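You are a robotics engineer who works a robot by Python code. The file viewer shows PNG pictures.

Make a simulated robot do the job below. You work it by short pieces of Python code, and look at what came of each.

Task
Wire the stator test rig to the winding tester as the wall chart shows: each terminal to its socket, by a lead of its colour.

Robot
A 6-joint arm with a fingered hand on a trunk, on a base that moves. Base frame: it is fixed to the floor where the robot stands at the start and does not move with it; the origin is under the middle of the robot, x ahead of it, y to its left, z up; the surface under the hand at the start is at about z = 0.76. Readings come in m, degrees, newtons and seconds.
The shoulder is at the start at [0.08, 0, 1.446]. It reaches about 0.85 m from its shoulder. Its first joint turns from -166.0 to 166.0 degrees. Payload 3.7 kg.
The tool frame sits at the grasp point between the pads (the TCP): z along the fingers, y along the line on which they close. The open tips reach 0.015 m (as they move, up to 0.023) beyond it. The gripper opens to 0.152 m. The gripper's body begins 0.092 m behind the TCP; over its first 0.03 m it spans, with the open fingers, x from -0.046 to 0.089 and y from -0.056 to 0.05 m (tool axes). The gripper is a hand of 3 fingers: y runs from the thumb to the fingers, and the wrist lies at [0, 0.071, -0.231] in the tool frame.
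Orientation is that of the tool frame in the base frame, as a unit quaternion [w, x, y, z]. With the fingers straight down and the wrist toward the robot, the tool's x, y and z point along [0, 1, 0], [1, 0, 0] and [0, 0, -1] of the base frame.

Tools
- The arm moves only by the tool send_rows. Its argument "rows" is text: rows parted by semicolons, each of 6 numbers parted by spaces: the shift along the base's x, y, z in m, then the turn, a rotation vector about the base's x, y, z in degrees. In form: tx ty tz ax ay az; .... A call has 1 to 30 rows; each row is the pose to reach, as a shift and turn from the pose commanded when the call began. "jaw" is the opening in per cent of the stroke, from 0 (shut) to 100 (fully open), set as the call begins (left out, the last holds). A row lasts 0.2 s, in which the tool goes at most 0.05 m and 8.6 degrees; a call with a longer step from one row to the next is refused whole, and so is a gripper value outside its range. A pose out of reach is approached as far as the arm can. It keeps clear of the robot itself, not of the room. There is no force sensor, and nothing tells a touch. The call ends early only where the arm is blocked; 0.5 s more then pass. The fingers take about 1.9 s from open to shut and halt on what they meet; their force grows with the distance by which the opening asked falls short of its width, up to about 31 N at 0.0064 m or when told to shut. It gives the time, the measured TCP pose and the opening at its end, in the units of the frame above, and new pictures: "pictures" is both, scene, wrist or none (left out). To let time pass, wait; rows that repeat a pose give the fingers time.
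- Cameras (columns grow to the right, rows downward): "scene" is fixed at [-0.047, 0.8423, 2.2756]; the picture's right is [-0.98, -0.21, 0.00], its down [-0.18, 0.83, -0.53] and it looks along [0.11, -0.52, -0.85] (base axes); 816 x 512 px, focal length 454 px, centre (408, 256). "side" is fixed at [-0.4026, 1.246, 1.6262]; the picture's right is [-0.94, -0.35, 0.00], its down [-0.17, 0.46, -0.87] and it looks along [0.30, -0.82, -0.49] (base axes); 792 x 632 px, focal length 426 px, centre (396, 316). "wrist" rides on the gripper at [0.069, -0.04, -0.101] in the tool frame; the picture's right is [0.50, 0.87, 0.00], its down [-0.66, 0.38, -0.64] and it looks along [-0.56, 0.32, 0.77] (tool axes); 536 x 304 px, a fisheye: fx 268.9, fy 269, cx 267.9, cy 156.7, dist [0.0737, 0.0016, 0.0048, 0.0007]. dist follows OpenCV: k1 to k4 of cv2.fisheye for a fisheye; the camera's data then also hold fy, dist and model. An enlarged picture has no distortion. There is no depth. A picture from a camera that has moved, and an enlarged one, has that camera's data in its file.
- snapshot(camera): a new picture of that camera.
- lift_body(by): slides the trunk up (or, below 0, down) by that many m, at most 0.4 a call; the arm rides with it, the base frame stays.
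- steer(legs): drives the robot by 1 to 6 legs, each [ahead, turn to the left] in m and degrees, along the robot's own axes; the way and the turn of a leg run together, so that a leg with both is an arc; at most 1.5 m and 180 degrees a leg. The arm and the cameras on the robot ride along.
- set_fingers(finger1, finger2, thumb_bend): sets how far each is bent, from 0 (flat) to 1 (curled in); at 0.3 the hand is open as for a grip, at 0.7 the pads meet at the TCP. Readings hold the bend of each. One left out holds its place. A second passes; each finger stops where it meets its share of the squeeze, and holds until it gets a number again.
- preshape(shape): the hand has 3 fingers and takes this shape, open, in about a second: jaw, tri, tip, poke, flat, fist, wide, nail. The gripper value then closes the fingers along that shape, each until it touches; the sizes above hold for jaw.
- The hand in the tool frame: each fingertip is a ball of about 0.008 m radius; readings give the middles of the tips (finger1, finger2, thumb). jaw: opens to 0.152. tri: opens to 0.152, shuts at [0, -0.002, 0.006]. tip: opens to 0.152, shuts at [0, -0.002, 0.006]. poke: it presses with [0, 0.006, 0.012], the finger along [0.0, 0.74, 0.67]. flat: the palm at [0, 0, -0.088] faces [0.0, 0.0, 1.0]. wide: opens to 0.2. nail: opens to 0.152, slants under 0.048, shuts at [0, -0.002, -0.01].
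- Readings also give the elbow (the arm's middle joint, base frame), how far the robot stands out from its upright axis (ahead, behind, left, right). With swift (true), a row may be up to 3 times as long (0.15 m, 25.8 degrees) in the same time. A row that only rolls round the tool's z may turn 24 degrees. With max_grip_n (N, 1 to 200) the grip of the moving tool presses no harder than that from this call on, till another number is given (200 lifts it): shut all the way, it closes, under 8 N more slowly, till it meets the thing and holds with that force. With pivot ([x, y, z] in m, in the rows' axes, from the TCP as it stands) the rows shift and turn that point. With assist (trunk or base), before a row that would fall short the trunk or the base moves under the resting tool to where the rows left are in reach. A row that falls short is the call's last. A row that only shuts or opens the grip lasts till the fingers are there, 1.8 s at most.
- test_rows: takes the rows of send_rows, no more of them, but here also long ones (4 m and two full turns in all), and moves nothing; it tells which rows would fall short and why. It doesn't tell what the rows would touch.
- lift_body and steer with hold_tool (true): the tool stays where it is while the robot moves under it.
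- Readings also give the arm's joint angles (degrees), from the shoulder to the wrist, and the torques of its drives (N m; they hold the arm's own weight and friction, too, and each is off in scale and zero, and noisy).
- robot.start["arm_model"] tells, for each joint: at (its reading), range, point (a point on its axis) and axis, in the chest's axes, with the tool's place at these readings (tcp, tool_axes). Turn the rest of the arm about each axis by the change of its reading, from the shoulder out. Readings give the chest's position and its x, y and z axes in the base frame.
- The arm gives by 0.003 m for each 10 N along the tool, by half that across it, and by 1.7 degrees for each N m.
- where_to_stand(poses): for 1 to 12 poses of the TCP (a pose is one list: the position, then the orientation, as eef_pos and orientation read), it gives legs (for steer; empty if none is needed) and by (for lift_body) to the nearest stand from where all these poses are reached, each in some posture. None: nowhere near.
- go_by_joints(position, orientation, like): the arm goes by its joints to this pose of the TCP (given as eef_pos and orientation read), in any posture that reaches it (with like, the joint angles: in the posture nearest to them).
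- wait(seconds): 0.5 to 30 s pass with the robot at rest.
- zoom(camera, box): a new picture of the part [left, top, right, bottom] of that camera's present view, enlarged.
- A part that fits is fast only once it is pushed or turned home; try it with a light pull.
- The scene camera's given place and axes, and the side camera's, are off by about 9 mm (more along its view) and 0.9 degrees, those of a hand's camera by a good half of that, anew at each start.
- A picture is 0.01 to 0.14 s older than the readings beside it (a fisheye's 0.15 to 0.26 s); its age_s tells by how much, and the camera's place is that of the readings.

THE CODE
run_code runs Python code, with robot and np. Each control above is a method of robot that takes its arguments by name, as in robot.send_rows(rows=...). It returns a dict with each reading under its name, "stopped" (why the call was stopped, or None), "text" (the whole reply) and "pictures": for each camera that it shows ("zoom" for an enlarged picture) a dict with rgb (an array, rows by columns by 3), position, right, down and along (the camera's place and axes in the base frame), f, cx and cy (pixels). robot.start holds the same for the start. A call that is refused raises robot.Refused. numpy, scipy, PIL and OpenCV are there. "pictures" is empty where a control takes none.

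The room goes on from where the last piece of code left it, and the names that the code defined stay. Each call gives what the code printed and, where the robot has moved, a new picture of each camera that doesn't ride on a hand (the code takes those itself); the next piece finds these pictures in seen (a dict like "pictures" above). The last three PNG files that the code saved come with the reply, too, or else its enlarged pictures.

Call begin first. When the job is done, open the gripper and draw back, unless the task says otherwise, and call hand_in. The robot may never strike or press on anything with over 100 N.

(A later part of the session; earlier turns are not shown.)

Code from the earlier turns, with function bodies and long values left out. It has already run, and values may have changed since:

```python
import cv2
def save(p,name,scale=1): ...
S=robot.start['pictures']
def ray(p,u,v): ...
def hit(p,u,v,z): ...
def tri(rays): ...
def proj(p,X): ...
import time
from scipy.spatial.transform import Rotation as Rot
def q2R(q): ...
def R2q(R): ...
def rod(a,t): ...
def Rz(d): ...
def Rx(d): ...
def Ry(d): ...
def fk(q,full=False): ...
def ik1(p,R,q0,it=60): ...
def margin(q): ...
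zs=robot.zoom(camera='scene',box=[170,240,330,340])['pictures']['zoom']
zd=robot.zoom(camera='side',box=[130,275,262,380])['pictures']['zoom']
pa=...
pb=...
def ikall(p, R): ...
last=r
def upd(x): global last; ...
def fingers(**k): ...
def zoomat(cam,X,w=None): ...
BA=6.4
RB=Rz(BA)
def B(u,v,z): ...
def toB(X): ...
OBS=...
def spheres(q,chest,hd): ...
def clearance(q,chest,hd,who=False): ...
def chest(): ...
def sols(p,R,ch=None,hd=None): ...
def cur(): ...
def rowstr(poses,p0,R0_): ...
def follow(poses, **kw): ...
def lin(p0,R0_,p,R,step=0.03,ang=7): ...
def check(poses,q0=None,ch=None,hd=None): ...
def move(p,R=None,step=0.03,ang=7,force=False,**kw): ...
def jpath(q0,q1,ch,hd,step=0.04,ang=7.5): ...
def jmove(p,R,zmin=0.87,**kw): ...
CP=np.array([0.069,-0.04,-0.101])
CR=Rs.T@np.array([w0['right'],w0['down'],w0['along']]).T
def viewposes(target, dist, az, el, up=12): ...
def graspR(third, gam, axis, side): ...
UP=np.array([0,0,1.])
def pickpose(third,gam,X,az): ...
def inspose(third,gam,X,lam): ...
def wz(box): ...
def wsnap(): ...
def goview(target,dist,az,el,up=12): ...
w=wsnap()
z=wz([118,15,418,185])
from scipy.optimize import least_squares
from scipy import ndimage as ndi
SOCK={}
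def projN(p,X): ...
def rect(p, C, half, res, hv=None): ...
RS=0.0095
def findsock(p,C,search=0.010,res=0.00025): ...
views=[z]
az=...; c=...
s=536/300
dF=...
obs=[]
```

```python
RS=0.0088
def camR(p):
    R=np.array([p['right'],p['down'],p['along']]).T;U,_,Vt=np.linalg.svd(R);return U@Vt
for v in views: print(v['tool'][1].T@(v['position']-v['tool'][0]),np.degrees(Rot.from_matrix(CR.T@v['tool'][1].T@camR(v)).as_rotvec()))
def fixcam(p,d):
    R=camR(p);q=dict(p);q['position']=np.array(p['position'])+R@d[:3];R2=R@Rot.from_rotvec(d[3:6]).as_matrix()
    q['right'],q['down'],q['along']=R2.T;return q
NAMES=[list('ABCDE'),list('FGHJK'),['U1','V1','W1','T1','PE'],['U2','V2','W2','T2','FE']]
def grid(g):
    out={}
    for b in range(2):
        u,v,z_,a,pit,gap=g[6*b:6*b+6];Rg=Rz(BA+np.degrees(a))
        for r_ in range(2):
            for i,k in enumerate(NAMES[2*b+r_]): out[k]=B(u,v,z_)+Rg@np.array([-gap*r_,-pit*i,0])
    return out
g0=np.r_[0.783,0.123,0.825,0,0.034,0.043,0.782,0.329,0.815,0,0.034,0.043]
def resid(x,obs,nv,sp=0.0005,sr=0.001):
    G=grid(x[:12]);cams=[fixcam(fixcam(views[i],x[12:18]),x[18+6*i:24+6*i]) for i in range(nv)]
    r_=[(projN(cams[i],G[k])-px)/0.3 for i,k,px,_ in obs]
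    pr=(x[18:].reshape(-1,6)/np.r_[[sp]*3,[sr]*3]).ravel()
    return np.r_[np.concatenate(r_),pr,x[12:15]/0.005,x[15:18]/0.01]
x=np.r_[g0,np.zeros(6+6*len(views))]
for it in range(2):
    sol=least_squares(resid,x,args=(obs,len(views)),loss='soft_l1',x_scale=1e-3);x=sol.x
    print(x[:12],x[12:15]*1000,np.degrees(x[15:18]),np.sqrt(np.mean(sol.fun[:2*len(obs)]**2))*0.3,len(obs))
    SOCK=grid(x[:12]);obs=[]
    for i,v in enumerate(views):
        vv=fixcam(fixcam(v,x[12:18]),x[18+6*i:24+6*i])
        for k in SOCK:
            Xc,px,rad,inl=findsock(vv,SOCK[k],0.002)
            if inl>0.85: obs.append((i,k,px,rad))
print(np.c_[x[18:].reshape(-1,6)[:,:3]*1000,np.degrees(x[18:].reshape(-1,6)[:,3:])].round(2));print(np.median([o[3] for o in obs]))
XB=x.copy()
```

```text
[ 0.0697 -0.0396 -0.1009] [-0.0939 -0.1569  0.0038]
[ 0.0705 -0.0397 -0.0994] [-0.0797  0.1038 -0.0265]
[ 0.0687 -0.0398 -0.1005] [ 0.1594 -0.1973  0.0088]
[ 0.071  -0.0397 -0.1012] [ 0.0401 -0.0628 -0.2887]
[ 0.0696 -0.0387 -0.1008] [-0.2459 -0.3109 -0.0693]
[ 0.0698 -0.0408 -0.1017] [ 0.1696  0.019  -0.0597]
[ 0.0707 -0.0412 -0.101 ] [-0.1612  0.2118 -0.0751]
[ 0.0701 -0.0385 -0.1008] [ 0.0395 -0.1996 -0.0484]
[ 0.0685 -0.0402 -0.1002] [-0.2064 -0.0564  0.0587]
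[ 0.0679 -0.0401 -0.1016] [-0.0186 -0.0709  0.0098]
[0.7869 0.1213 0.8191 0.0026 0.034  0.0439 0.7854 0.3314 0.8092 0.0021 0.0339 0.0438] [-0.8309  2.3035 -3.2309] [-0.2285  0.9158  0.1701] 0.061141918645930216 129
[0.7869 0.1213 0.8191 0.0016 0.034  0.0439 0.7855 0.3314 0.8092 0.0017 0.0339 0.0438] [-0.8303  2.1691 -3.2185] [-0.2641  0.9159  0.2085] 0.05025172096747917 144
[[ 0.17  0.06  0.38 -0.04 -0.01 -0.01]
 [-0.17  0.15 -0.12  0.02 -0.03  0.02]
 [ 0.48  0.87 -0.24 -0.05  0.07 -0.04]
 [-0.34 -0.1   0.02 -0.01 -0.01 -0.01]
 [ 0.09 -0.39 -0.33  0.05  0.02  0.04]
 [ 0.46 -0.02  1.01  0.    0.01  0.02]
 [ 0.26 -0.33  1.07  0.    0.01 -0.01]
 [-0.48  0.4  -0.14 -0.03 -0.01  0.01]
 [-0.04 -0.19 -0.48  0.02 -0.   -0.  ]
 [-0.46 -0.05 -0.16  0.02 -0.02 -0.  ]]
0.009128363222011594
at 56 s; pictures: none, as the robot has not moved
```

```python
DW=XB[12:18].copy()
FX={}
for cam,zp,pts in [('scene',zs,pa),('side',zd,pb)]:
    ob=[(k,np.array(pts[k],float)) for k in pts if k in SOCK]
    d=np.zeros(6)
    for it in range(3):
        f=lambda d:np.r_[np.concatenate([(projN(fixcam(zp,d),SOCK[k])-px)/0.2 for k,px in ob]),d[:3]/0.01,d[3:]/0.016]
        so=least_squares(f,d,x_scale=1e-3,loss='soft_l1');d=so.x
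        ob=[]
        for k in SOCK:
            Xc,px,rad,inl=findsock(fixcam(zp,d),SOCK[k],0.002)
            if inl>0.7: ob.append((k,px))
    print(cam,len(ob),d[:3]*1000,np.degrees(d[3:]),np.sqrt(np.mean(so.fun[:-6]**2))*0.2);FX[cam]=d
S0=S;S={c:fixcam(S0[c],FX[c]) for c in FX}
_zoomat=zoomat
def zoomat(cam,X,w=None):
    p=S[cam];u=proj(p,X);W,H=(816,512) if cam=='scene' else (792,632)
    w=w or W/6;h=w*H/W
    l=int(round(u[0]-w/2));t=int(round(u[1]-h/2))
    return fixcam(robot.zoom(camera=cam,box=[l,t,l+int(round(w)),t+int(round(h))])['pictures']['zoom'],FX[cam])
def wzoom(X,w=90):
    p=fixcam(wsnap(),DW);u=proj(p,X);l=np.clip(u[0]-w/2,0,536-w);t=np.clip(u[1]-w/2,0,max(0,304-w))
    return fixcam(wz([l,t,l+w,min(304,t+w)]),DW)
def topview(p,u0,u1,v0,v1,z,res=0.0005,tick=0.02):
    im,X,uv=rect(p,B((u0+u1)/2,(v0+v1)/2,z),(u1-u0)/2,res,(v1-v0)/2);im=im.copy()
    for u in np.arange(np.ceil(u0/tick)*tick,u1,tick):
        y=int(round((u1-u)/res));cv2.line(im,(0,y),(8,y),(255,255,255),1);cv2.putText(im,'%d'%round(u*1000),(10,y+4),0,0.4,(255,255,255),1)
    for v in np.arange(np.ceil(v0/tick)*tick,v1,tick):
        x_=int(round((v1-v)/res));cv2.line(im,(x_,0),(x_,8),(255,255,255),1);cv2.putText(im,'%d'%round(v*1000),(x_-12,20),0,0.35,(255,255,255),1)
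    return im
v0=fixcam(fixcam(views[0],DW),XB[18:24])
save(topview(v0,0.61,0.73,0.07,0.25,0.766,0.0002,0.01),'a.png')
zz=zoomat('scene',B(0.62,0.16,0.76),330);save(topview(zz,0.42,0.84,-0.22,0.54,0.766,0.0006,0.02),'b.png')
```

```text
scene 18 [-5.6265 -0.9161 20.4342] [-0.0407  0.4746 -0.1994] 0.048568152649392335
side 20 [ 1.5841 -1.6888 12.1085] [-0.1875 -0.2372 -0.3005] 0.06473856992769499
at 56 s; pictures: a.png, b.png
```

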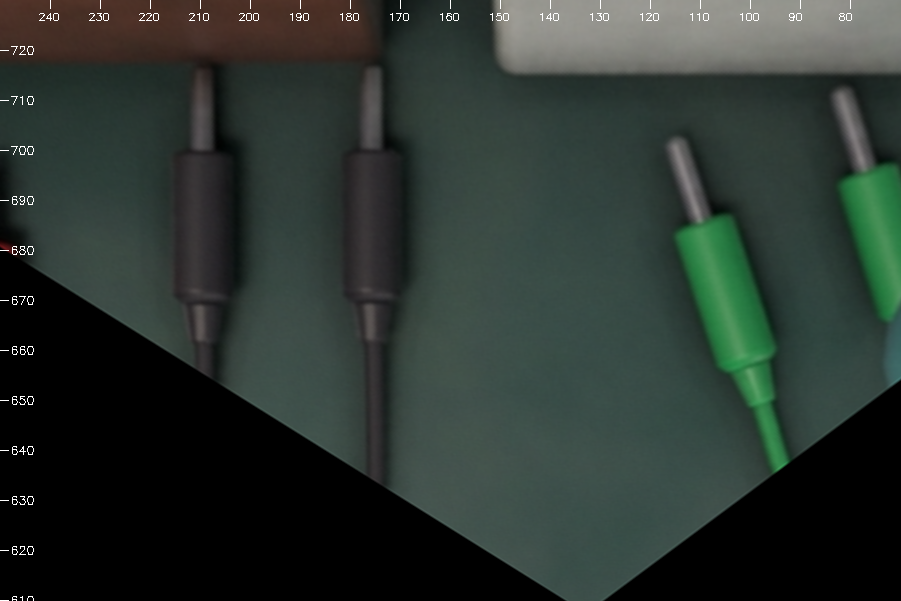

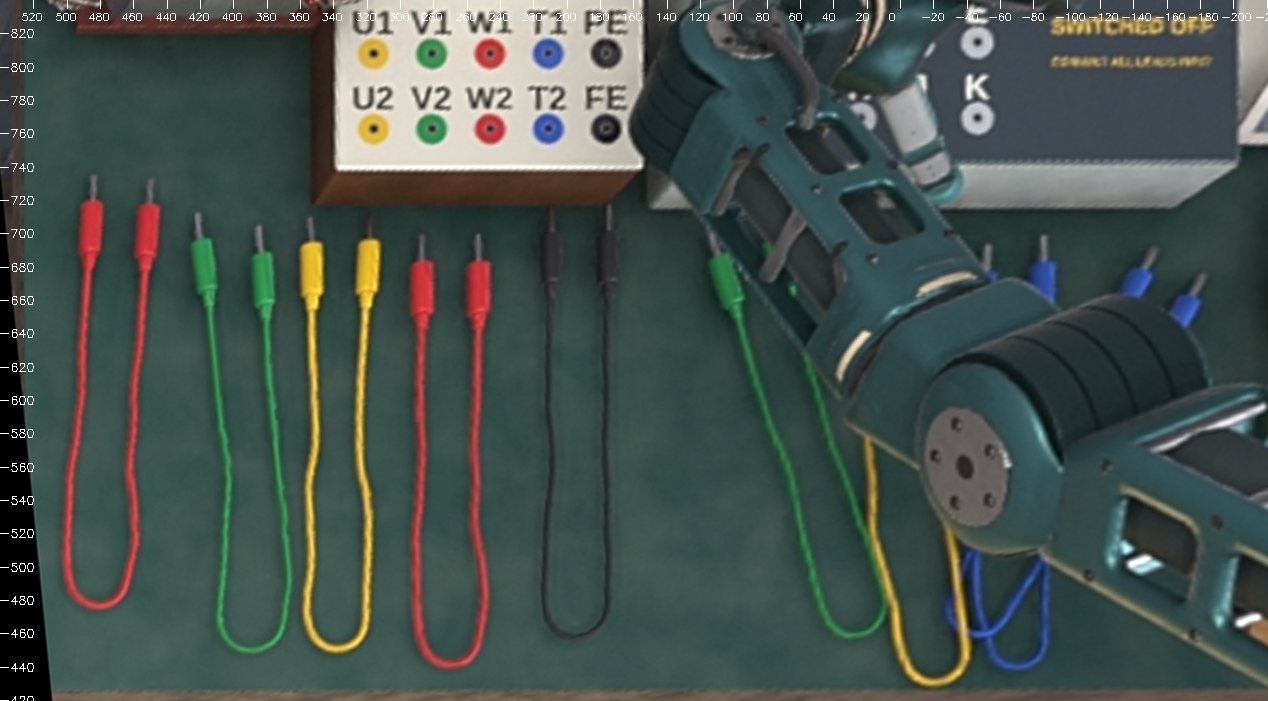

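```python
wt=dict(S0['wrist']);wt['position']=CP;wt['right'],wt['down'],wt['along']=CR.T;wt=fixcam(wt,DW)
def onplane(p,u,v,n,c):
    o,d=ray(p,u,v);return o+d*(c-o@n)/(d@n)
for n,(u,v) in dict(kn07=(335,293),di07=(465,258),base=(250,590),kn03=(152,261),di03=(183,143),kn1=(425,337),di1=(585,375)).items():
    print(n,onplane(wt,u/2,v/2,np.array([1.,0,0]),0.009))
for t in [[0,-0.084,0.006],[0.073,0.042,0.006],[-0.073,0.042,0.006]]: print(proj(wt,t)*2, 2*269*0.008/np.linalg.norm(np.array(t)-CP))
cv=[fixcam(fixcam(views[i],DW),XB[18+6*i:24+6*i]) for i in range(len(views))]
save(np.hstack([topview(cv[i],0.645,0.725,0.06,0.13,0.765,0.0002,0.01) for i in (0,1,2,3)]),'a.png')
```

```text
kn07 [ 0.009  -0.0418 -0.039 ]
di07 [ 0.009  -0.0208 -0.0143]
base [ 0.009  -0.0395 -0.0867]
kn03 [ 0.009  -0.0688 -0.0481]
di03 [ 0.009  -0.0805 -0.0175]
kn1 [ 0.009  -0.0257 -0.0406]
di1 [ 0.009   0.0065 -0.0342]
[214.1586 128.8194] 31.950805346747405
[844.8336 127.7137] 31.913016090062595
[529.9958 461.4301] 21.981797372100004
at 56 s; pictures: a.png
```

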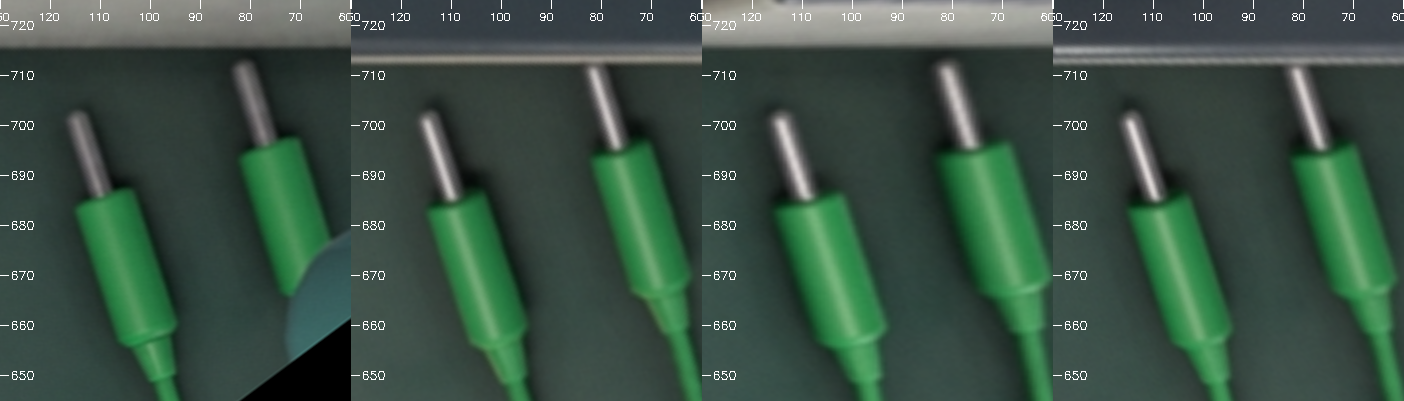

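```python
ZT=0.759;ZP=ZT+0.006
OBS['table']=([0.425,-1.75,0.70],[1.05,0.53,0.759]);OBS['tester']=([0.716,-0.17,0.7],[0.95,0.151,0.819]);OBS['rig']=([0.718,0.174,0.7],[0.82,0.352,0.809]);OBS['wall']=([0.96,-3,0],[2,3,3])
CRn=Rot.from_matrix([v['tool'][1].T@camR(v) for v in views]).mean().as_matrix()
CPn=np.array([0.0693,-0.04,-0.101])
def toolcam():
    p=wsnap();R=camR(p)@CRn.T;return np.array(p['position'])-R@CPn,R
LB,LP,RBD,RP=0.029,0.0175,0.006,0.002
def silh(p,P,a):
    o=np.array(p['position']);w=P-o;n=np.cross(a,w);n/=np.linalg.norm(n);m=np.cross(n,a) # m: away from the camera, across the axis
    if m@w<0: m=-m
    sg=1 if a@w>0 else -1;X=[];N=[];W=[]
    for s_ in np.linspace(-LB+0.002,-0.001,12):
        for e in(1,-1): X.append(P+a*s_+e*RBD*n);N.append(e*n);W.append(1)
    for s_ in np.linspace(0.004,LP-0.0015,8):
        for e in(1,-1): X.append(P+a*s_+e*RP*n);N.append(e*n);W.append(1)
    for th in np.radians([-60,-48,-36,36,48,60]):
        X.append(P+RBD*(np.sin(th)*n+sg*np.cos(th)*m));N.append(a);W.append(1.5)
    for th in np.radians([-55,55]):
        X.append(P-a*LB+RBD*(np.sin(th)*n-sg*np.cos(th)*m));N.append(-a);W.append(0.7)
    wv=w/np.linalg.norm(w);e=a-wv*(a@wv);e/=np.linalg.norm(e)
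    for th in np.radians([-30,0,30]):
        d=np.sin(th)*n+np.cos(th)*e;X.append(P+a*(LP-RP)+RP*d);N.append(d);W.append(1.5)
    X=np.array(X);uv=projN(p,X);nn=projN(p,X+0.001*np.array(N))-uv;nn/=np.linalg.norm(nn,axis=1)[:,None]
    return uv,nn,np.array(W)
def gradim(p,sig):
    f=ndi.gaussian_filter(np.sqrt(p['rgb'].astype(np.float32)+5),(sig,sig,0));gy,gx=np.gradient(f,axis=(0,1));return gx*sig,gy*sig
def escore(p,g,P,a):
    uv,nn,W=silh(p,P,a);u=uv[:,0].astype(np.float32)[None];v=uv[:,1].astype(np.float32)[None]
    gx=cv2.remap(g[0],u,v,cv2.INTER_LINEAR)[0];gy=cv2.remap(g[1],u,v,cv2.INTER_LINEAR)[0]
    e=np.linalg.norm(gx*nn[:,:1]+gy*nn[:,1:],axis=1);t=np.linalg.norm(-gx*nn[:,1:]+gy*nn[:,:1],axis=1)
    return float((W*np.tanh(np.maximum(e-0.5*t,0)/1.2)).sum()/W.sum())
from scipy.optimize import minimize
def pxmm(p,P): return p['f']*0.001/((P-np.array(p['position']))@np.array(p['along']))
def fitgen(pics,par,rng,prior=None,n=1500,wts=None):
    # par(x)->(P,a); rng: search half-ranges
    rng=np.array(rng,float);P0,_=par(rng*0);wts=wts or [1]*len(pics);rs=np.random.RandomState(0)
    def cost(gs):
        return lambda y:-sum(w*escore(p,g,*par(y*rng)) for p,g,w in zip(pics,gs,wts))/sum(wts)+(0.01*(y**2).sum() if prior is None else prior(y))
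    f=cost([gradim(p,max(1.0,0.7*pxmm(p,P0))) for p in pics]);Y=np.r_[np.zeros((1,len(rng))),rs.uniform(-1,1,(n,len(rng)))];c=np.array([f(y) for y in Y])
    f2=cost([gradim(p,max(0.8,0.25*pxmm(p,P0))) for p in pics]);best=None
    for i in np.argsort(c)[:4]:
        y=Y[i]
        for ff,st in((f,0.15),(f2,0.05)):
            o=minimize(ff,y,method='Nelder-Mead',options=dict(initial_simplex=np.r_[[y],y+st*np.eye(len(y))],xatol=0.003,fatol=1e-4,maxfev=400));y=o.x
        if best is None or o.fun<best.fun: best=o
    return best.x*rng,-best.fun
def adir(az): return RB@np.array([np.cos(np.radians(az)),np.sin(np.radians(az)),0])
def fitflat(pics,u,v,az,rp=0.005,ra=12,z=ZP):
    par=lambda x:(B(u+x[0],v+x[1],z),adir(az+x[2]));x,sc=fitgen(pics,par,[rp,rp,ra]);return u+x[0],v+x[1],az+x[2],sc
def overlay(p,P,a,size=420,half=0.04,marks=()):
    c=projN(p,P-a*0.005);k=size/(2*half*1000*pxmm(p,P));M=np.array([[k,0,size/2-k*c[0]],[0,k,size/2-k*c[1]]])
    im=cv2.warpAffine(p['rgb'],M,(size,size),flags=cv2.INTER_CUBIC);im=(255*(im/255.)**0.75).astype(np.uint8)
    for u in silh(p,P,a)[0]: cv2.circle(im,tuple(int(round(t)) for t in M@np.r_[u,1]),1,(255,0,255),-1)
    for X in marks: cv2.drawMarker(im,tuple(int(round(t)) for t in M@np.r_[projN(p,X),1]),(0,255,255),cv2.MARKER_CROSS,9,1)
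    return im
GAM=30;SP=0.022   # pinch this far behind the body's front
t0=time.time();print(fitflat([cv[0]],0.699,0.209,0),time.time()-t0)
upd(robot.lift_body(by=-0.09,hold_tool=True))
fingers(finger1=0.6,finger2=0.63,thumb_bend=0.63)
X=B(0.699-SP,0.209,ZT+0.009)
p,R=pickpose('finger1',GAM,X+UP*0.12-adir(0)*0.03,0);print(sols(p,R),sols(*pickpose('finger1',GAM,X,0)))
jmove(p,R,zmin=0.86)
p,R=pickpose('finger1',GAM,X+UP*0.04-adir(0)*0.01,0);move(p,R);robot.wait(seconds=0.5);print(last['text'])
zw=wzoom(X+adir(0)*0.02,110);u,v,az,sc=fitflat([zw],0.699,0.209,0);print(u,v,az,sc)
save(np.hstack([overlay(zw,B(u,v,ZP),adir(az)),zoomat('side',X+UP*0.05)['rgb'][100:520]]),'a.png')
save(wsnap(),'b.png',1.5)
```

```text
(np.float64(0.7006347582272417), np.float64(0.2065791932831951), np.float64(-2.388493179071962), np.float64(0.3581536170432282)) 1.1928389072418213
[array([-16.5215,  -9.0419,   0.    , 112.7158,  26.1677, -62.2212,  54.3744])] [array([-14.7202,  -1.6612,   0.    ,  78.7531,  39.1143, -40.548 ,  34.1449]), array([ -14.7202,   -1.6612,    0.    ,   78.7531, -140.8857,   40.548 , -145.8551])]
Traceback (most recent call last):
  File "code20", line 62, in <module>
    jmove(p,R,zmin=0.86)
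    ~~~~~^^^^^^^^^^^^^^^
  File "code10", line 72, in jmove
    if not ck['ok'] or lo<zmin: raise Exception('jmove refused %s %.3f'%(ck,lo))
                                ^^^^^^^^^^^^^^^^^^^^^^^^^^^^^^^^^^^^^^^^^^^^^^^^
Exception: jmove refused {'ok': np.True_, 'margin': np.float64(34.3), 'clear': (0.07386373968305776, 'tester', 0), 'jump': 5, 'q': array([-16.5,  -9. ,   0. , 112.7,  26.2, -62.2,  54.4])} 0.848
at 59 s; pictures: scene, side
```

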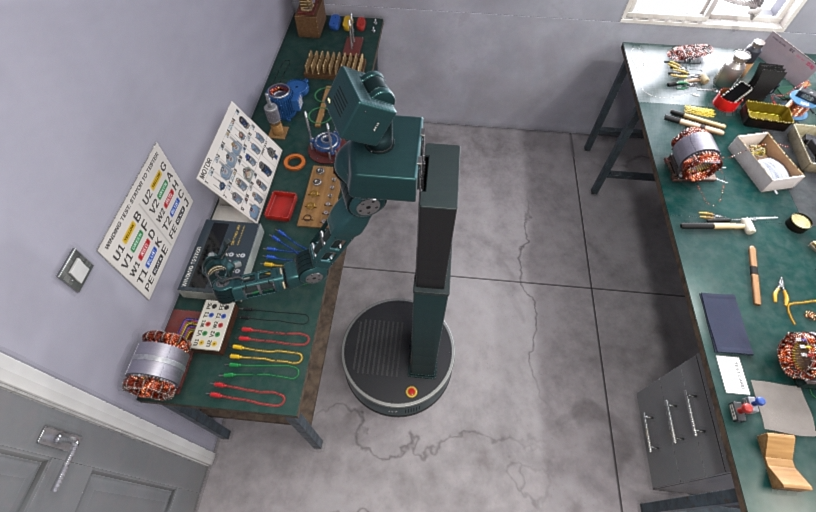

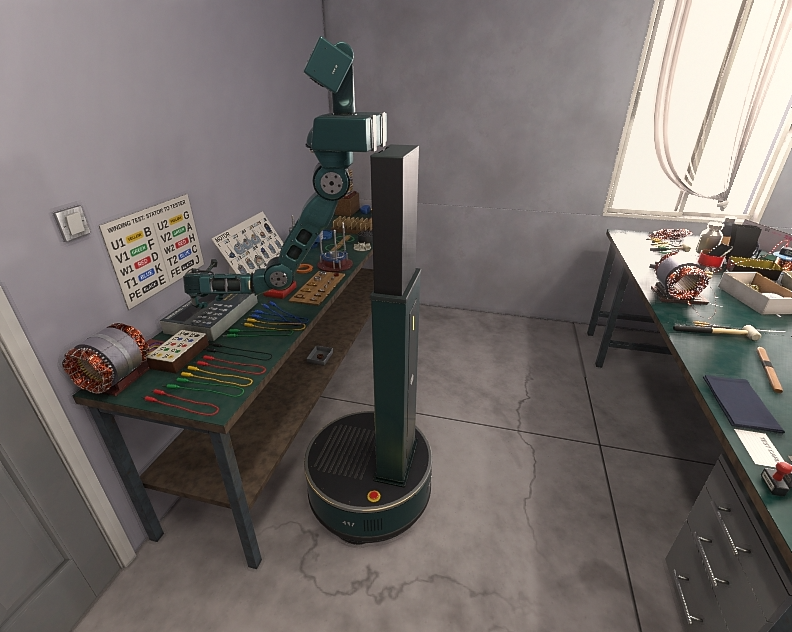

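```python
def densify(ps,p0,R0_,step=0.04,ang=7.5):
    out=[]
    for p,R in ps: out+=lin(p0,R0_,p,R,step,ang);p0,R0_=p,R
    return out
def plan(p,R,zmin=0.9,q0=None,start=None,step=0.03,ang=7):
    # orientation by joint interpolation, position on a straight line kept above zmin (ends apart)
    ch,hd=chest();q0=np.array(last['joint angles'] if q0 is None else q0);p0,R0_=start or cur();res=[]
    for q1 in sorted(sols(p,R),key=lambda x:np.abs(x-q0).sum()):
        ps=jpath(q0,q1,ch,hd,0.03,6);n=len(ps)
        a=[(p0+(p-p0)*(i+1)/n,x[1]) for i,x in enumerate(ps)]
        for cand in (a,lin(p0,R0_,p,R,step,ang),ps):
            c=[(np.r_[x[0][:2],max(x[0][2],zmin)],x[1]) for x in cand]
            c=densify([(np.r_[p0[:2],max(p0[2],zmin)],R0_)]+c+[(p,R)],p0,R0_,step+0.005,ang+0.5)
            ck=check(c,q0);res.append(ck)
            if ck['ok'] and ck['margin']>2 and ck['jump']<25: return c
    raise Exception('no plan %s'%res)
def goto(p,R,zmin=0.9,**kw): return follow(plan(np.array(p),R,zmin,**kw))
p,R=pickpose('finger1',GAM,X+UP*0.12-adir(0)*0.03,0)
goto(p,R)
p,R=pickpose('finger1',GAM,X+UP*0.04-adir(0)*0.01,0);move(p,R);robot.wait(seconds=0.5);print(last['text'])
zw=wzoom(X+adir(0)*0.02,110);u,v,az,sc=fitflat([zw],0.699,0.209,0);print(u,v,az,sc)
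save(np.hstack([overlay(zw,B(u,v,ZP),adir(az)),zoomat('side',X+UP*0.05)['rgb'][100:520]]),'a.png')
save(wsnap(),'b.png',1.5)
```

```text
t: 69.5
eef_pos: [0.6392, 0.2818, 0.8183]
orientation: [0.102, 0.823, 0.269, 0.489]
gripper_width: 0.0278
shape: fingers
bend: [0.6, 0.62, 0.63]
fingertips: [[0.0241, 0.0132, 0.006], [-0.0181, 0.0111, 0.0065], [0.0002, -0.0219, 0.0059]]
joint angles: [-15.3, -5.1, 0.0, 91.2, 33.4, -47.5, 42.5]
joint torques: [1.45, 6.0, 0.05, 7.15, 0.66, 0.56, -0.05]
elbow: [0.226, 0.1062, 1.0177]
joints allow a turn about the tool's z of: [50.0, -260.0]
trunk travel left (down, up): [-0.716, 0.124]
robot x, y, heading: [0.1406, 0.0942, 6.5]
stands out: [0.546, 0.268, 0.304, 0.304]
chest position: [0.1413, 0.0947, 1.3591]
chest axes: [[0.9937, 0.1124, -0.0002], [-0.1124, 0.9937, -0.0001], [0.0002, 0.0001, 1.0]]
0.6947465545086423 0.2116559305709059 3.3127125179617893 0.21948036340251212
at 70 s; pictures: scene, side, a.png, b.png
```

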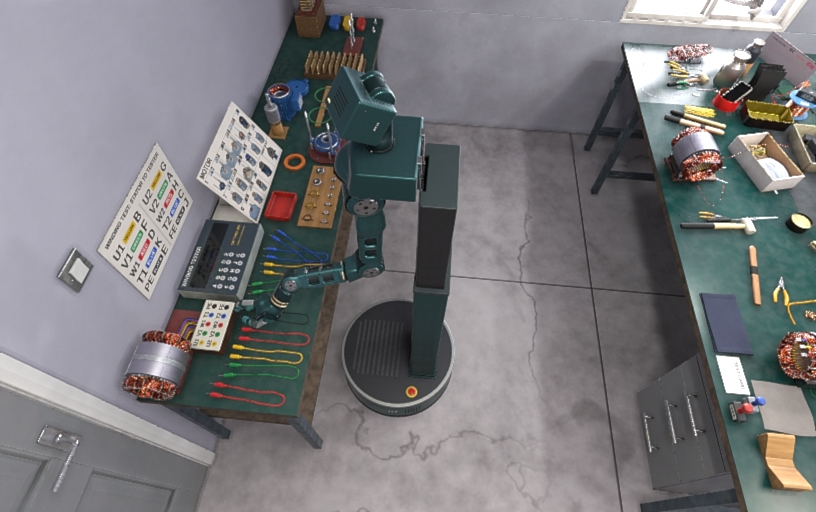

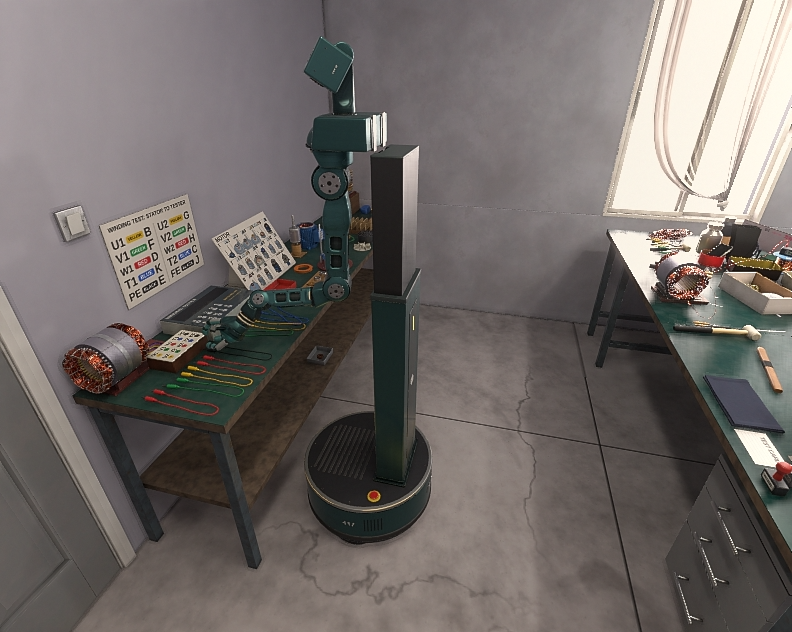

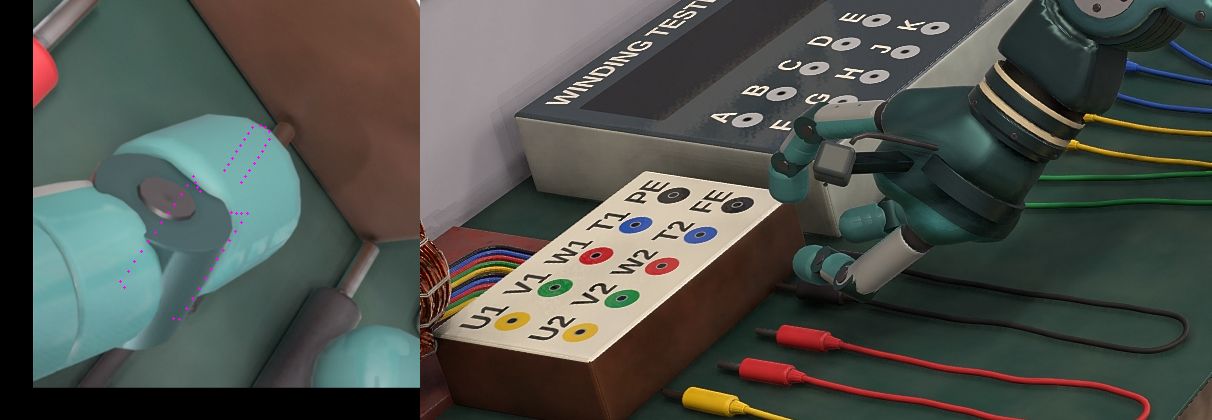

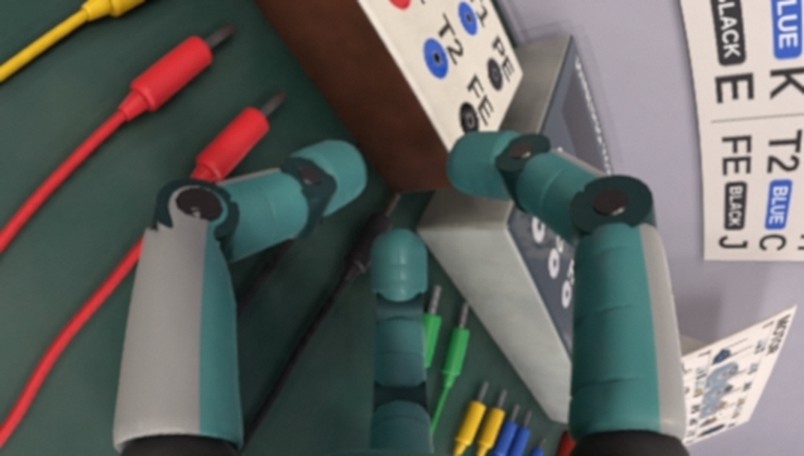

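```python
def rel(d,rot=(0,0,0),n=1,**kw):
    d=np.array(d,float);rot=np.array(rot,float)
    return upd(robot.send_rows(rows=';'.join(' '.join('%.5f'%t for t in np.r_[d,rot]*(i+1)/n) for i in range(n)),**kw))
def tips(pose=None):
    p,R=pose or toolcam();return p+np.array(last['fingertips'])@R.T
def fine(p,R,n=None,**kw):
    p0,R0_=toolcam();d=p-p0;rv=np.degrees(Rot.from_matrix(R@R0_.T).as_rotvec())
    return rel(d,rv,n or max(1,int(np.ceil(max(np.linalg.norm(d)/0.01,np.linalg.norm(rv)/4)))),**kw)
x=fingers(finger2=0.635,thumb_bend=0.64);print(x['bend'],x['fingertips'])
X=B(0.6995-SP,0.209,ZT+0.016)
p,R=pickpose('finger1',GAM,X,0);fine(p,R)
for i in range(7):
    tp=toolcam();T=tips(tp);print(i,toB(tp[0]),(T[1:]@RB*1000).round(1).ravel(),last['fingertips'][1:],last['joint torques'])
    if i<6: rel([0,0,-0.0012])
zw=wzoom(X+adir(0)*0.015,110)
save(np.hstack([overlay(zw,B(0.6995,0.209,ZP),adir(0)),zoomat('side',X+UP*0.02)['rgb'][100:520]]),'a.png')
```

```text
[0.6, 0.62, 0.64] [[0.0241, 0.0132, 0.006], [-0.0181, 0.0111, 0.0065], [0.0001, -0.0201, 0.0056]]
0 [0.6764 0.2087 0.7876] [675.8 192.  776.8 676.4 226.2 776.2] [[-0.0167, 0.0097, 0.0048], [0.0001, -0.0201, 0.0056]] [0.93, 5.24, -0.14, 4.94, 0.47, 0.16, 0.2]
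1 [0.6766 0.2096 0.7852] [676.9 185.4 769.  676.4 227.1 773.7] [[-0.0241, 0.014, 0.0084], [0.0001, -0.0201, 0.0056]] [1.49, 4.92, -0.1, 5.72, 0.2, 0.48, 0.12]
2 [0.6771 0.2083 0.7842] [678.  187.4 770.7 676.9 225.8 772.8] [[-0.0202, 0.0125, 0.0076], [0.0001, -0.0201, 0.0056]] [0.8, 5.58, -0.13, 6.08, 0.72, 0.37, 0.04]
3 [0.676  0.2077 0.7821] [677.1 190.1 769.5 675.8 225.1 770.6] [[-0.0177, 0.01, 0.0073], [0.0001, -0.0201, 0.0056]] [0.25, 6.27, -0.06, 6.02, 0.75, 0.28, 0.05]
4 [0.6778 0.2095 0.782 ] [678.4 192.8 770.4 677.6 227.  770.5] [[-0.0168, 0.0096, 0.0064], [0.0001, -0.0201, 0.0056]] [0.01, 6.88, -0.1, 5.3, 0.76, 0.28, 0.08]
5 [0.6776 0.2081 0.7809] [678.  192.2 769.8 677.4 225.5 769.4] [[-0.0161, 0.009, 0.006], [0.0001, -0.0201, 0.0056]] [-0.91, 6.36, -0.09, 4.98, 0.82, 0.14, 0.15]
6 [0.6775 0.2082 0.7807] [677.9 192.3 769.6 677.3 225.6 769.2] [[-0.0161, 0.009, 0.006], [0.0001, -0.0201, 0.0056]] [-0.66, 6.26, -0.03, 4.37, 1.0, 0.11, 0.1]
at 76 s; pictures: scene, side, a.png
```

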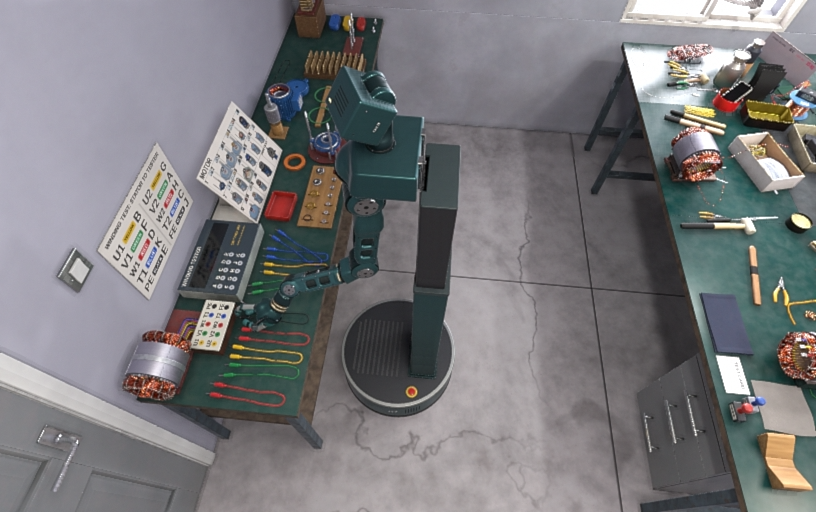

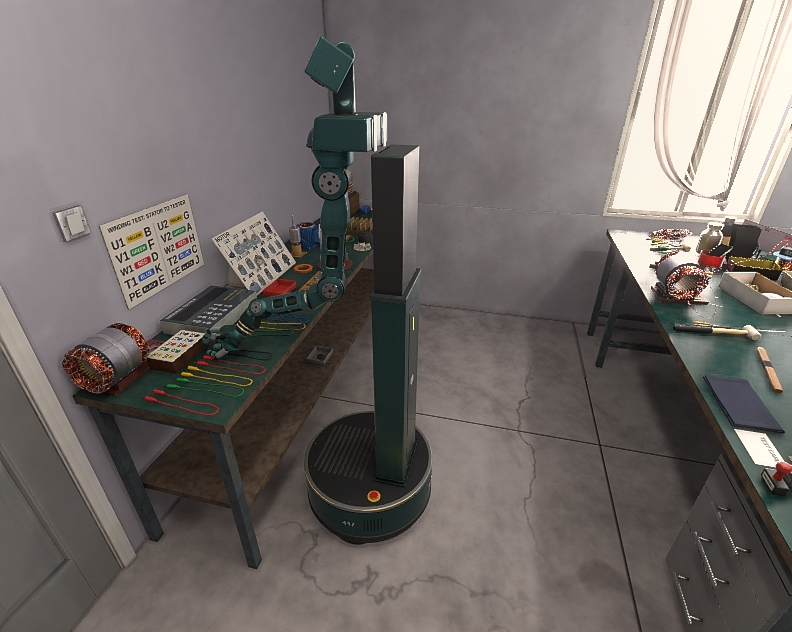

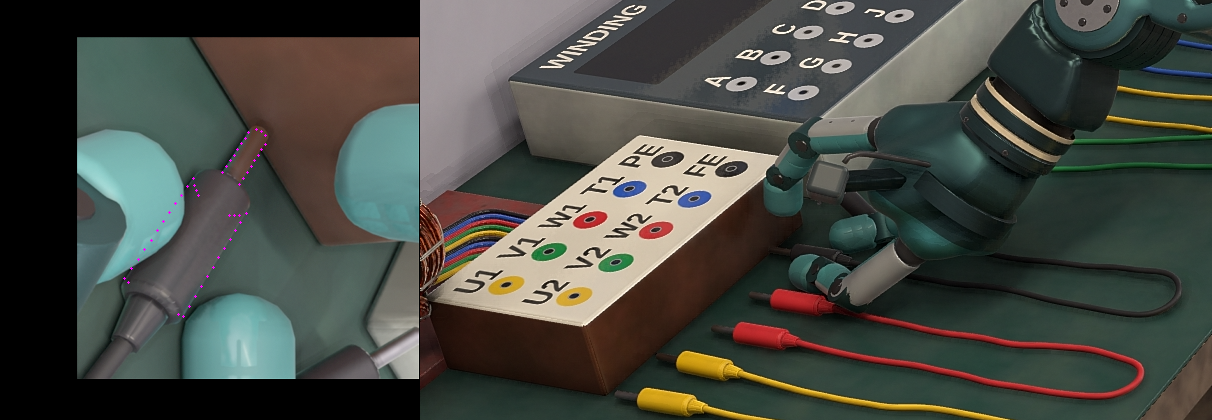

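```python
import inspect
def silh(p,P,a):
    o=np.array(p['position']);w=P-o;n=np.cross(a,w);n/=np.linalg.norm(n);m=np.cross(n,a)
    if m@w<0: m=-m
    sg=-1 if a@w>0 else 1;X=[];N=[];W=[]
    sn=np.array([1,-1.])
    s1=np.repeat(np.linspace(-LB+0.002,-0.001,12),2);e1=np.tile(sn,12);s2=np.repeat(np.linspace(0.004,LP-0.002,8),2);e2=np.tile(sn,8)
    t3=np.radians([-60,-48,-36,36,48,60]);t4=np.radians([-55,55]);t5=np.radians([-30,0,30])
    wv=w/np.linalg.norm(w);e=a-wv*(a@wv);e/=np.linalg.norm(e);O=np.outer
    d5=O(np.sin(t5),n)+O(np.cos(t5),e)
    X=np.r_[P+O(s1,a)+O(e1*RBD,n),P+O(s2,a)+O(e2*RP,n),P+RBD*(O(np.sin(t3),n)+sg*O(np.cos(t3),m)),P-a*LB+RBD*(O(np.sin(t4),n)-sg*O(np.cos(t4),m)),P+a*(LP-RP)+RP*d5]
    N=np.r_[O(e1,n),O(e2,n),O(np.ones(6),a),O(np.ones(2),-a),d5];W=np.r_[np.ones(40),np.ones(6)*1.5,np.ones(2)*0.7,np.ones(3)*1.5]
    uv=projN(p,X);nn=projN(p,X+0.001*N)-uv;nn/=np.linalg.norm(nn,axis=1)[:,None]
    return uv,nn,W
print(fitflat([zw],0.6995,0.209,0,0.003,6))
for i in range(2):
    rel([0,0,-0.001]);tp=toolcam();T=tips(tp);print(i,toB(tp[0]),(T[1:]@RB*1000).round(1).ravel(),last['fingertips'][1:],last['joint torques'])
rel([0,0,0],max_grip_n=12)
x=fingers(finger2=0.72,thumb_bend=0.72);print(x['bend'],x['fingertips'],x['gripper_width'])
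robot.wait(seconds=0.5);z1=wzoom(X+adir(0)*0.015,110)
x=rel([0,0,0.03],n=5);print(x['bend'],x['fingertips'],x['gripper_width'])
upd(robot.wait(seconds=0.5));z2=wzoom(X+adir(0)*0.015+UP*0.03,110)
save(np.hstack([overlay(z1,B(0.6995,0.209,ZP),adir(0)),overlay(z2,B(0.6995,0.209,ZP+0.03),adir(0)),zoomat('side',X+UP*0.02)['rgb'][100:520,200:620]]),'a.png')
```

```text
(np.float64(0.7004104727505894), np.float64(0.20909629220106418), np.float64(0.4238825287394132), np.float64(0.46524938059581666))
0 [0.6778 0.2081 0.7807] [677.2 192.5 769.8 677.7 225.5 769.2] [[-0.0162, 0.0086, 0.005], [0.0001, -0.0201, 0.0056]] [0.89, 4.76, -0.13, 3.72, 0.76, 0.1, 0.19]
1 [0.6778 0.2083 0.7805] [677.3 192.7 769.6 678.4 225.1 768.4] [[-0.0162, 0.0086, 0.005], [-0.0004, -0.0197, 0.0065]] [0.03, 3.63, -0.09, 3.51, 0.76, -0.26, 0.31]
[0.6, 0.67, 0.69] [[0.0241, 0.0132, 0.006], [-0.0103, 0.006, 0.007], [0.0001, -0.0144, 0.0071]] 0.0213
[0.6, 0.67, 0.69] [[0.0241, 0.0132, 0.006], [-0.0112, 0.0059, 0.008], [-0.0002, -0.0126, 0.0081]] 0.0212
at 81 s; pictures: scene, side, a.png
```

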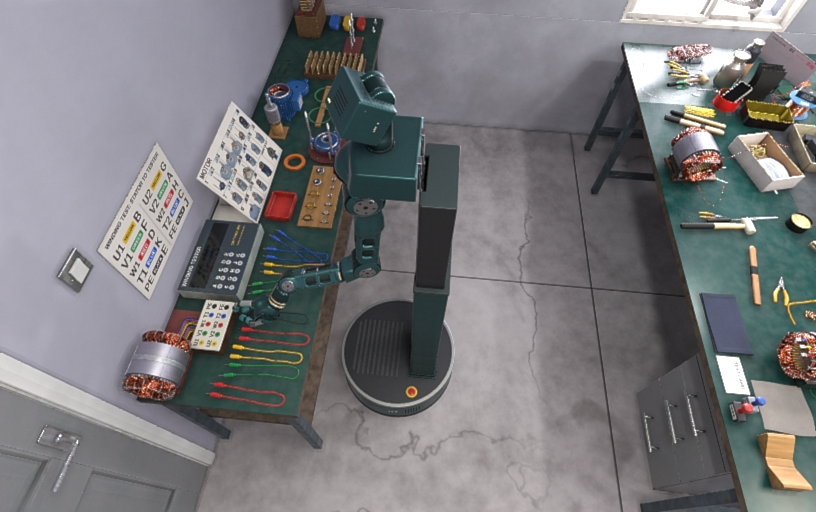

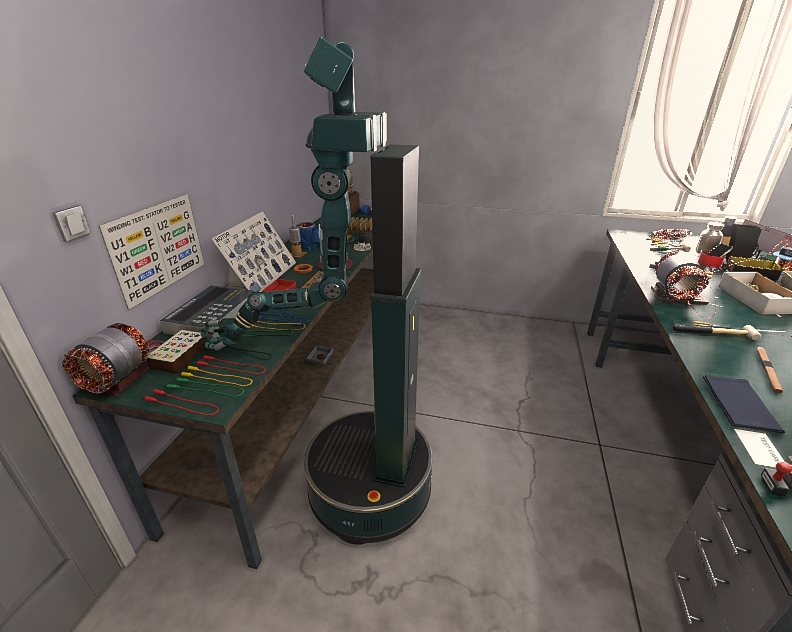

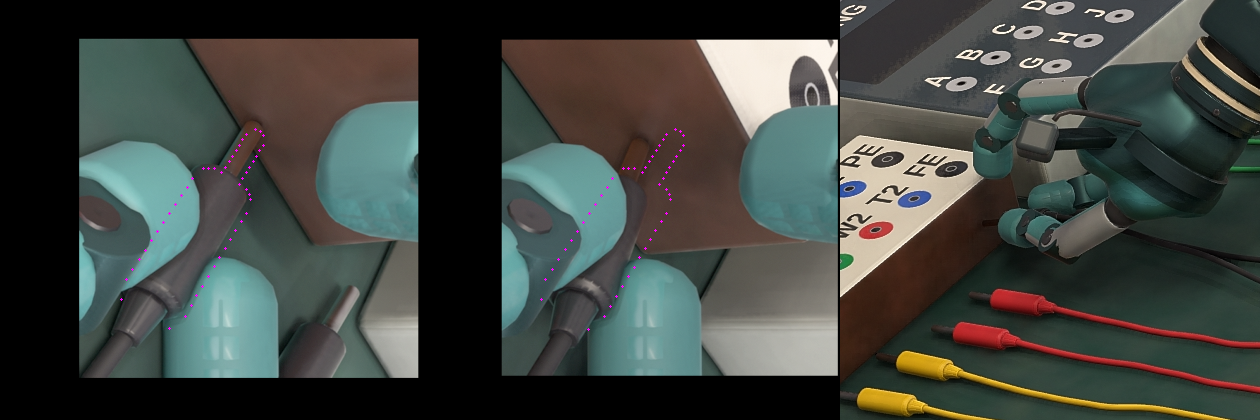

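```python
rel(-adir(0)*0.015,n=2);x=rel([0,0,0.05],n=5);upd(robot.wait(seconds=0.5));print(last['bend'],last['fingertips'])
tp=toolcam();T=tips(tp);M=(T[1]+T[2])/2
z2=wzoom(M+adir(0)*0.015,120);s1=zoomat('side',M);s2=zoomat('scene',M)
def crop(p,X,half=0.04,size=420,marks=()):
    c=projN(p,X);k=size/(2*half*1000*pxmm(p,X));M=np.array([[k,0,size/2-k*c[0]],[0,k,size/2-k*c[1]]])
    im=cv2.warpAffine(p['rgb'],M,(size,size),flags=cv2.INTER_CUBIC);im=(255*(im/255.)**0.75).astype(np.uint8)
    for Y in marks: cv2.drawMarker(im,tuple(int(round(t)) for t in M@np.r_[projN(p,Y),1]),(255,0,255),cv2.MARKER_CROSS,9,1)
    return im
save(np.hstack([crop(p,M+adir(0)*0.01,0.04,420,T) for p in (z2,s1,s2)]),'a.png')
```

```text
[0.6, 0.67, 0.7] [[0.0241, 0.0132, 0.006], [-0.0112, 0.0059, 0.008], [-0.0002, -0.0126, 0.0081]]
at 84 s; pictures: scene, side, a.png
```

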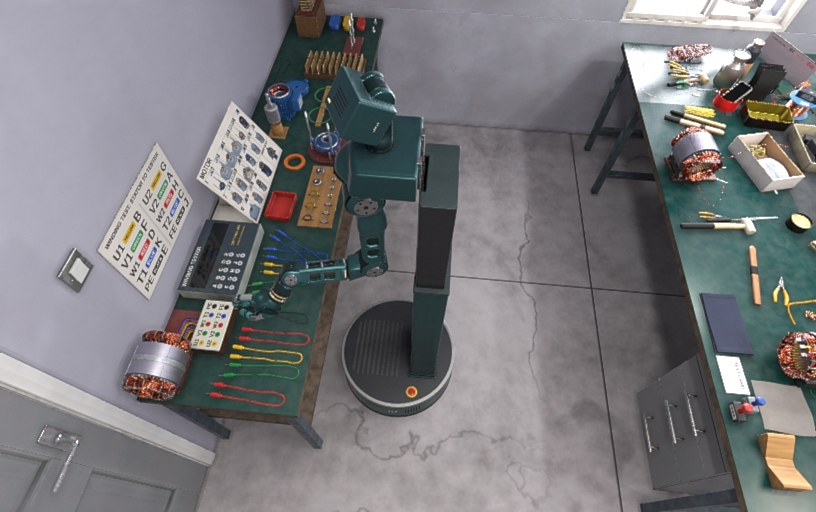

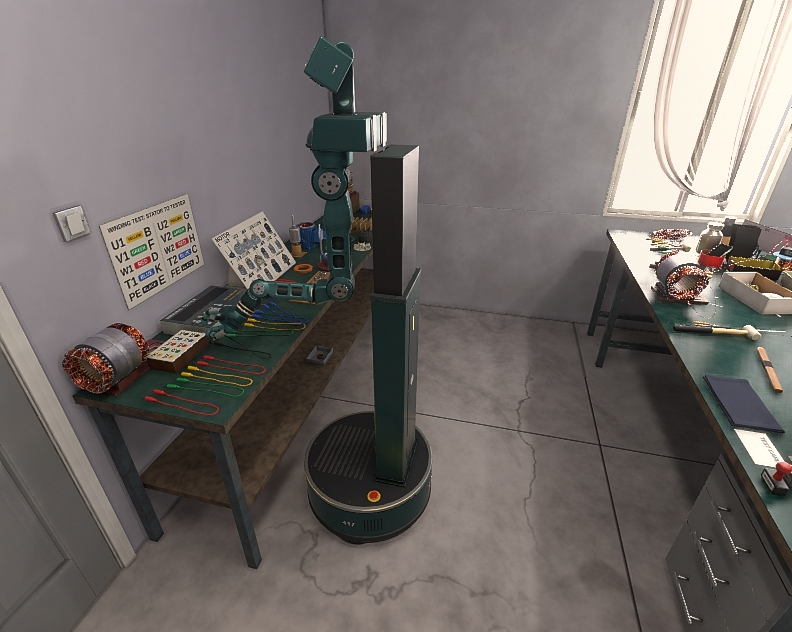

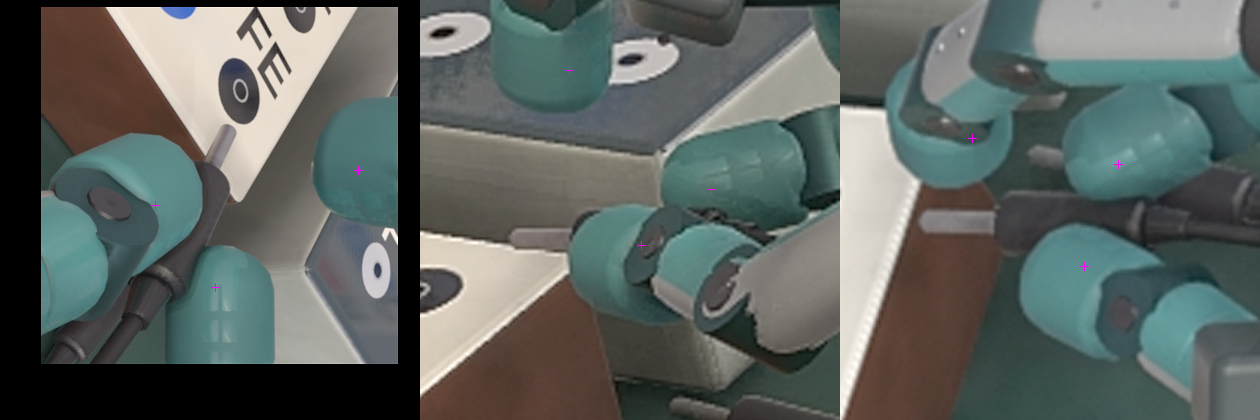

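```python
def perp(a):
    b=np.cross(a,[0.3,0.5,0.81]);b/=np.linalg.norm(b);return b,np.cross(a,b)
def fit3d(pics,P0,a0,rp=0.004,ra=10,n=1500,wts=None,prior=None):
    b,c=perp(a0)
    def par(x):
        a=a0+np.radians(x[3])*b+np.radians(x[4])*c;a=a/np.linalg.norm(a);return P0+x[:3],a
    x,sc=fitgen(pics,par,[rp,rp,rp,ra,ra],n=n,wts=wts,prior=prior);return (*par(x),sc)
a0=adir(3);P,a,sc=fit3d([z2,s1,s2],M+a0*0.021,a0)
print(toB(P),toB(a),sc);Pt=tp[1].T@(P-tp[0]);at=tp[1].T@a;print('tool',Pt,at,'gamma',np.degrees(np.arccos(at[2])),'M along/side',(M-P)@a,np.linalg.norm(np.cross(M-P,a)),toB(M-P))
save(np.hstack([overlay(p,P,a) for p in (z2,s1,s2)]),'a.png')
```

```text
[0.6859 0.2085 0.8372] [ 0.9937  0.0002 -0.112 ] 0.34037305969959764
tool [-0.0038 -0.0014  0.0309] [0.3486 0.2002 0.9157] gamma 23.701051871408474 M along/side -0.021994038732545913 0.006792898861114552 [-0.0211  0.0007  0.0092]
at 84 s; pictures: a.png
```

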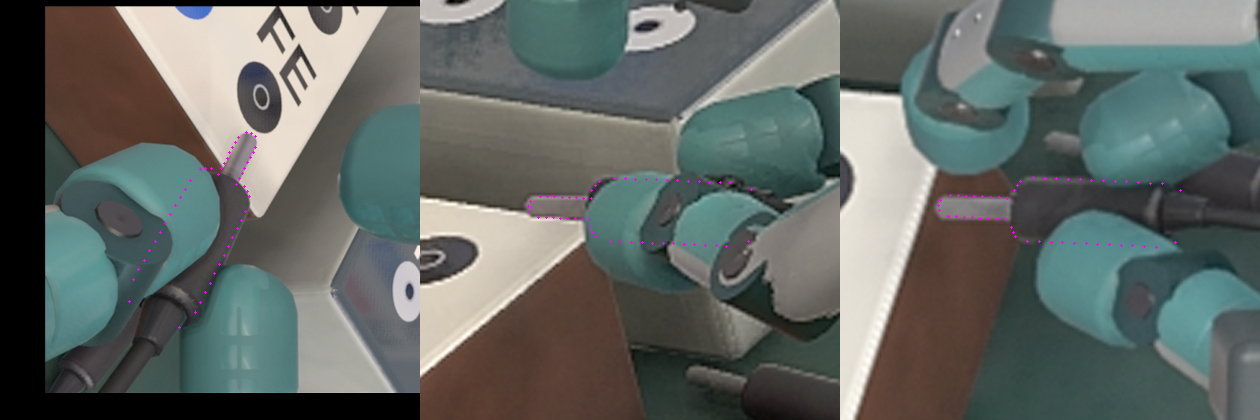

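```python
def poseFor(Pt,at,P,lam,axis=None):
    # tool pose that puts the plug's body front at P, pin straight down, hand leaning to azimuth lam
    axis=-UP if axis is None else axis
    s=np.array([0,0,-1.]);s=s-at*(s@at)
    f1=np.array([np.cos(np.radians(30)),np.sin(np.radians(30)),0]);s=f1-at*(f1@at);s/=np.linalg.norm(s)
    A=np.array([at,s,np.cross(at,s)]).T;sd=adir(lam);W=np.array([axis,sd,np.cross(axis,sd)]).T;R=W@A.T
    return P-R@Pt,R
x=fingers(finger1=0.66);print(x['bend'],x['fingertips'])
p,R=poseFor(Pt,at,SOCK['PE']+UP*(LP+0.02),215);print(sols(p,R))
pl=plan(p,R,0.905,step=0.02,ang=6);print(len(pl),check(pl))
follow(pl);upd(robot.wait(seconds=0.5));print(last['bend'],last['fingertips'])
def look3(X):
    return [wzoom(X,120),zoomat('side',X),zoomat('scene',X)]
tp=toolcam();P0=tp[0]+tp[1]@Pt;a0=tp[1]@at;pics=look3(P0)
P,a,sc=fit3d(pics,P0,a0);print(toB(P-SOCK['PE']),toB(a),sc,toB(P-P0),np.degrees(np.arccos(a@a0)))
save(np.hstack([overlay(p,P,a,marks=[SOCK['PE']],half=0.05) for p in pics]),'a.png');save(pics[1],'b.png')
```

```text
[0.65, 0.67, 0.7] [[0.0159, 0.0086, 0.0069], [-0.0107, 0.0069, 0.0085], [-0.0002, -0.0117, 0.0098]]
[array([ -11.9903,   20.0219,    0.    ,   81.8439,  -21.0615,  -50.4058, -129.4306]), array([-11.9903,  20.0219,   0.    ,  81.8439, 158.9385,  50.4058,  50.5694])]
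40 {'ok': np.True_, 'margin': np.float64(35.2), 'clear': (0.06685630359377447, 'tester', 1), 'jump': 7, 'q': array([ -12. ,   20. ,    0. ,   81.8,  -21.1,  -50.4, -129.4])}
[0.65, 0.67, 0.7] [[0.0149, 0.009, 0.0058], [-0.0107, 0.0069, 0.0085], [0.0003, -0.0122, 0.0096]]
[0.0009 0.0016 0.0385] [-0.0091  0.1358 -0.9907] 0.3391707465917279 [-0.0017  0.0014  0.0005] 8.115861182027812
at 95 s; pictures: scene, side, a.png, b.png
```

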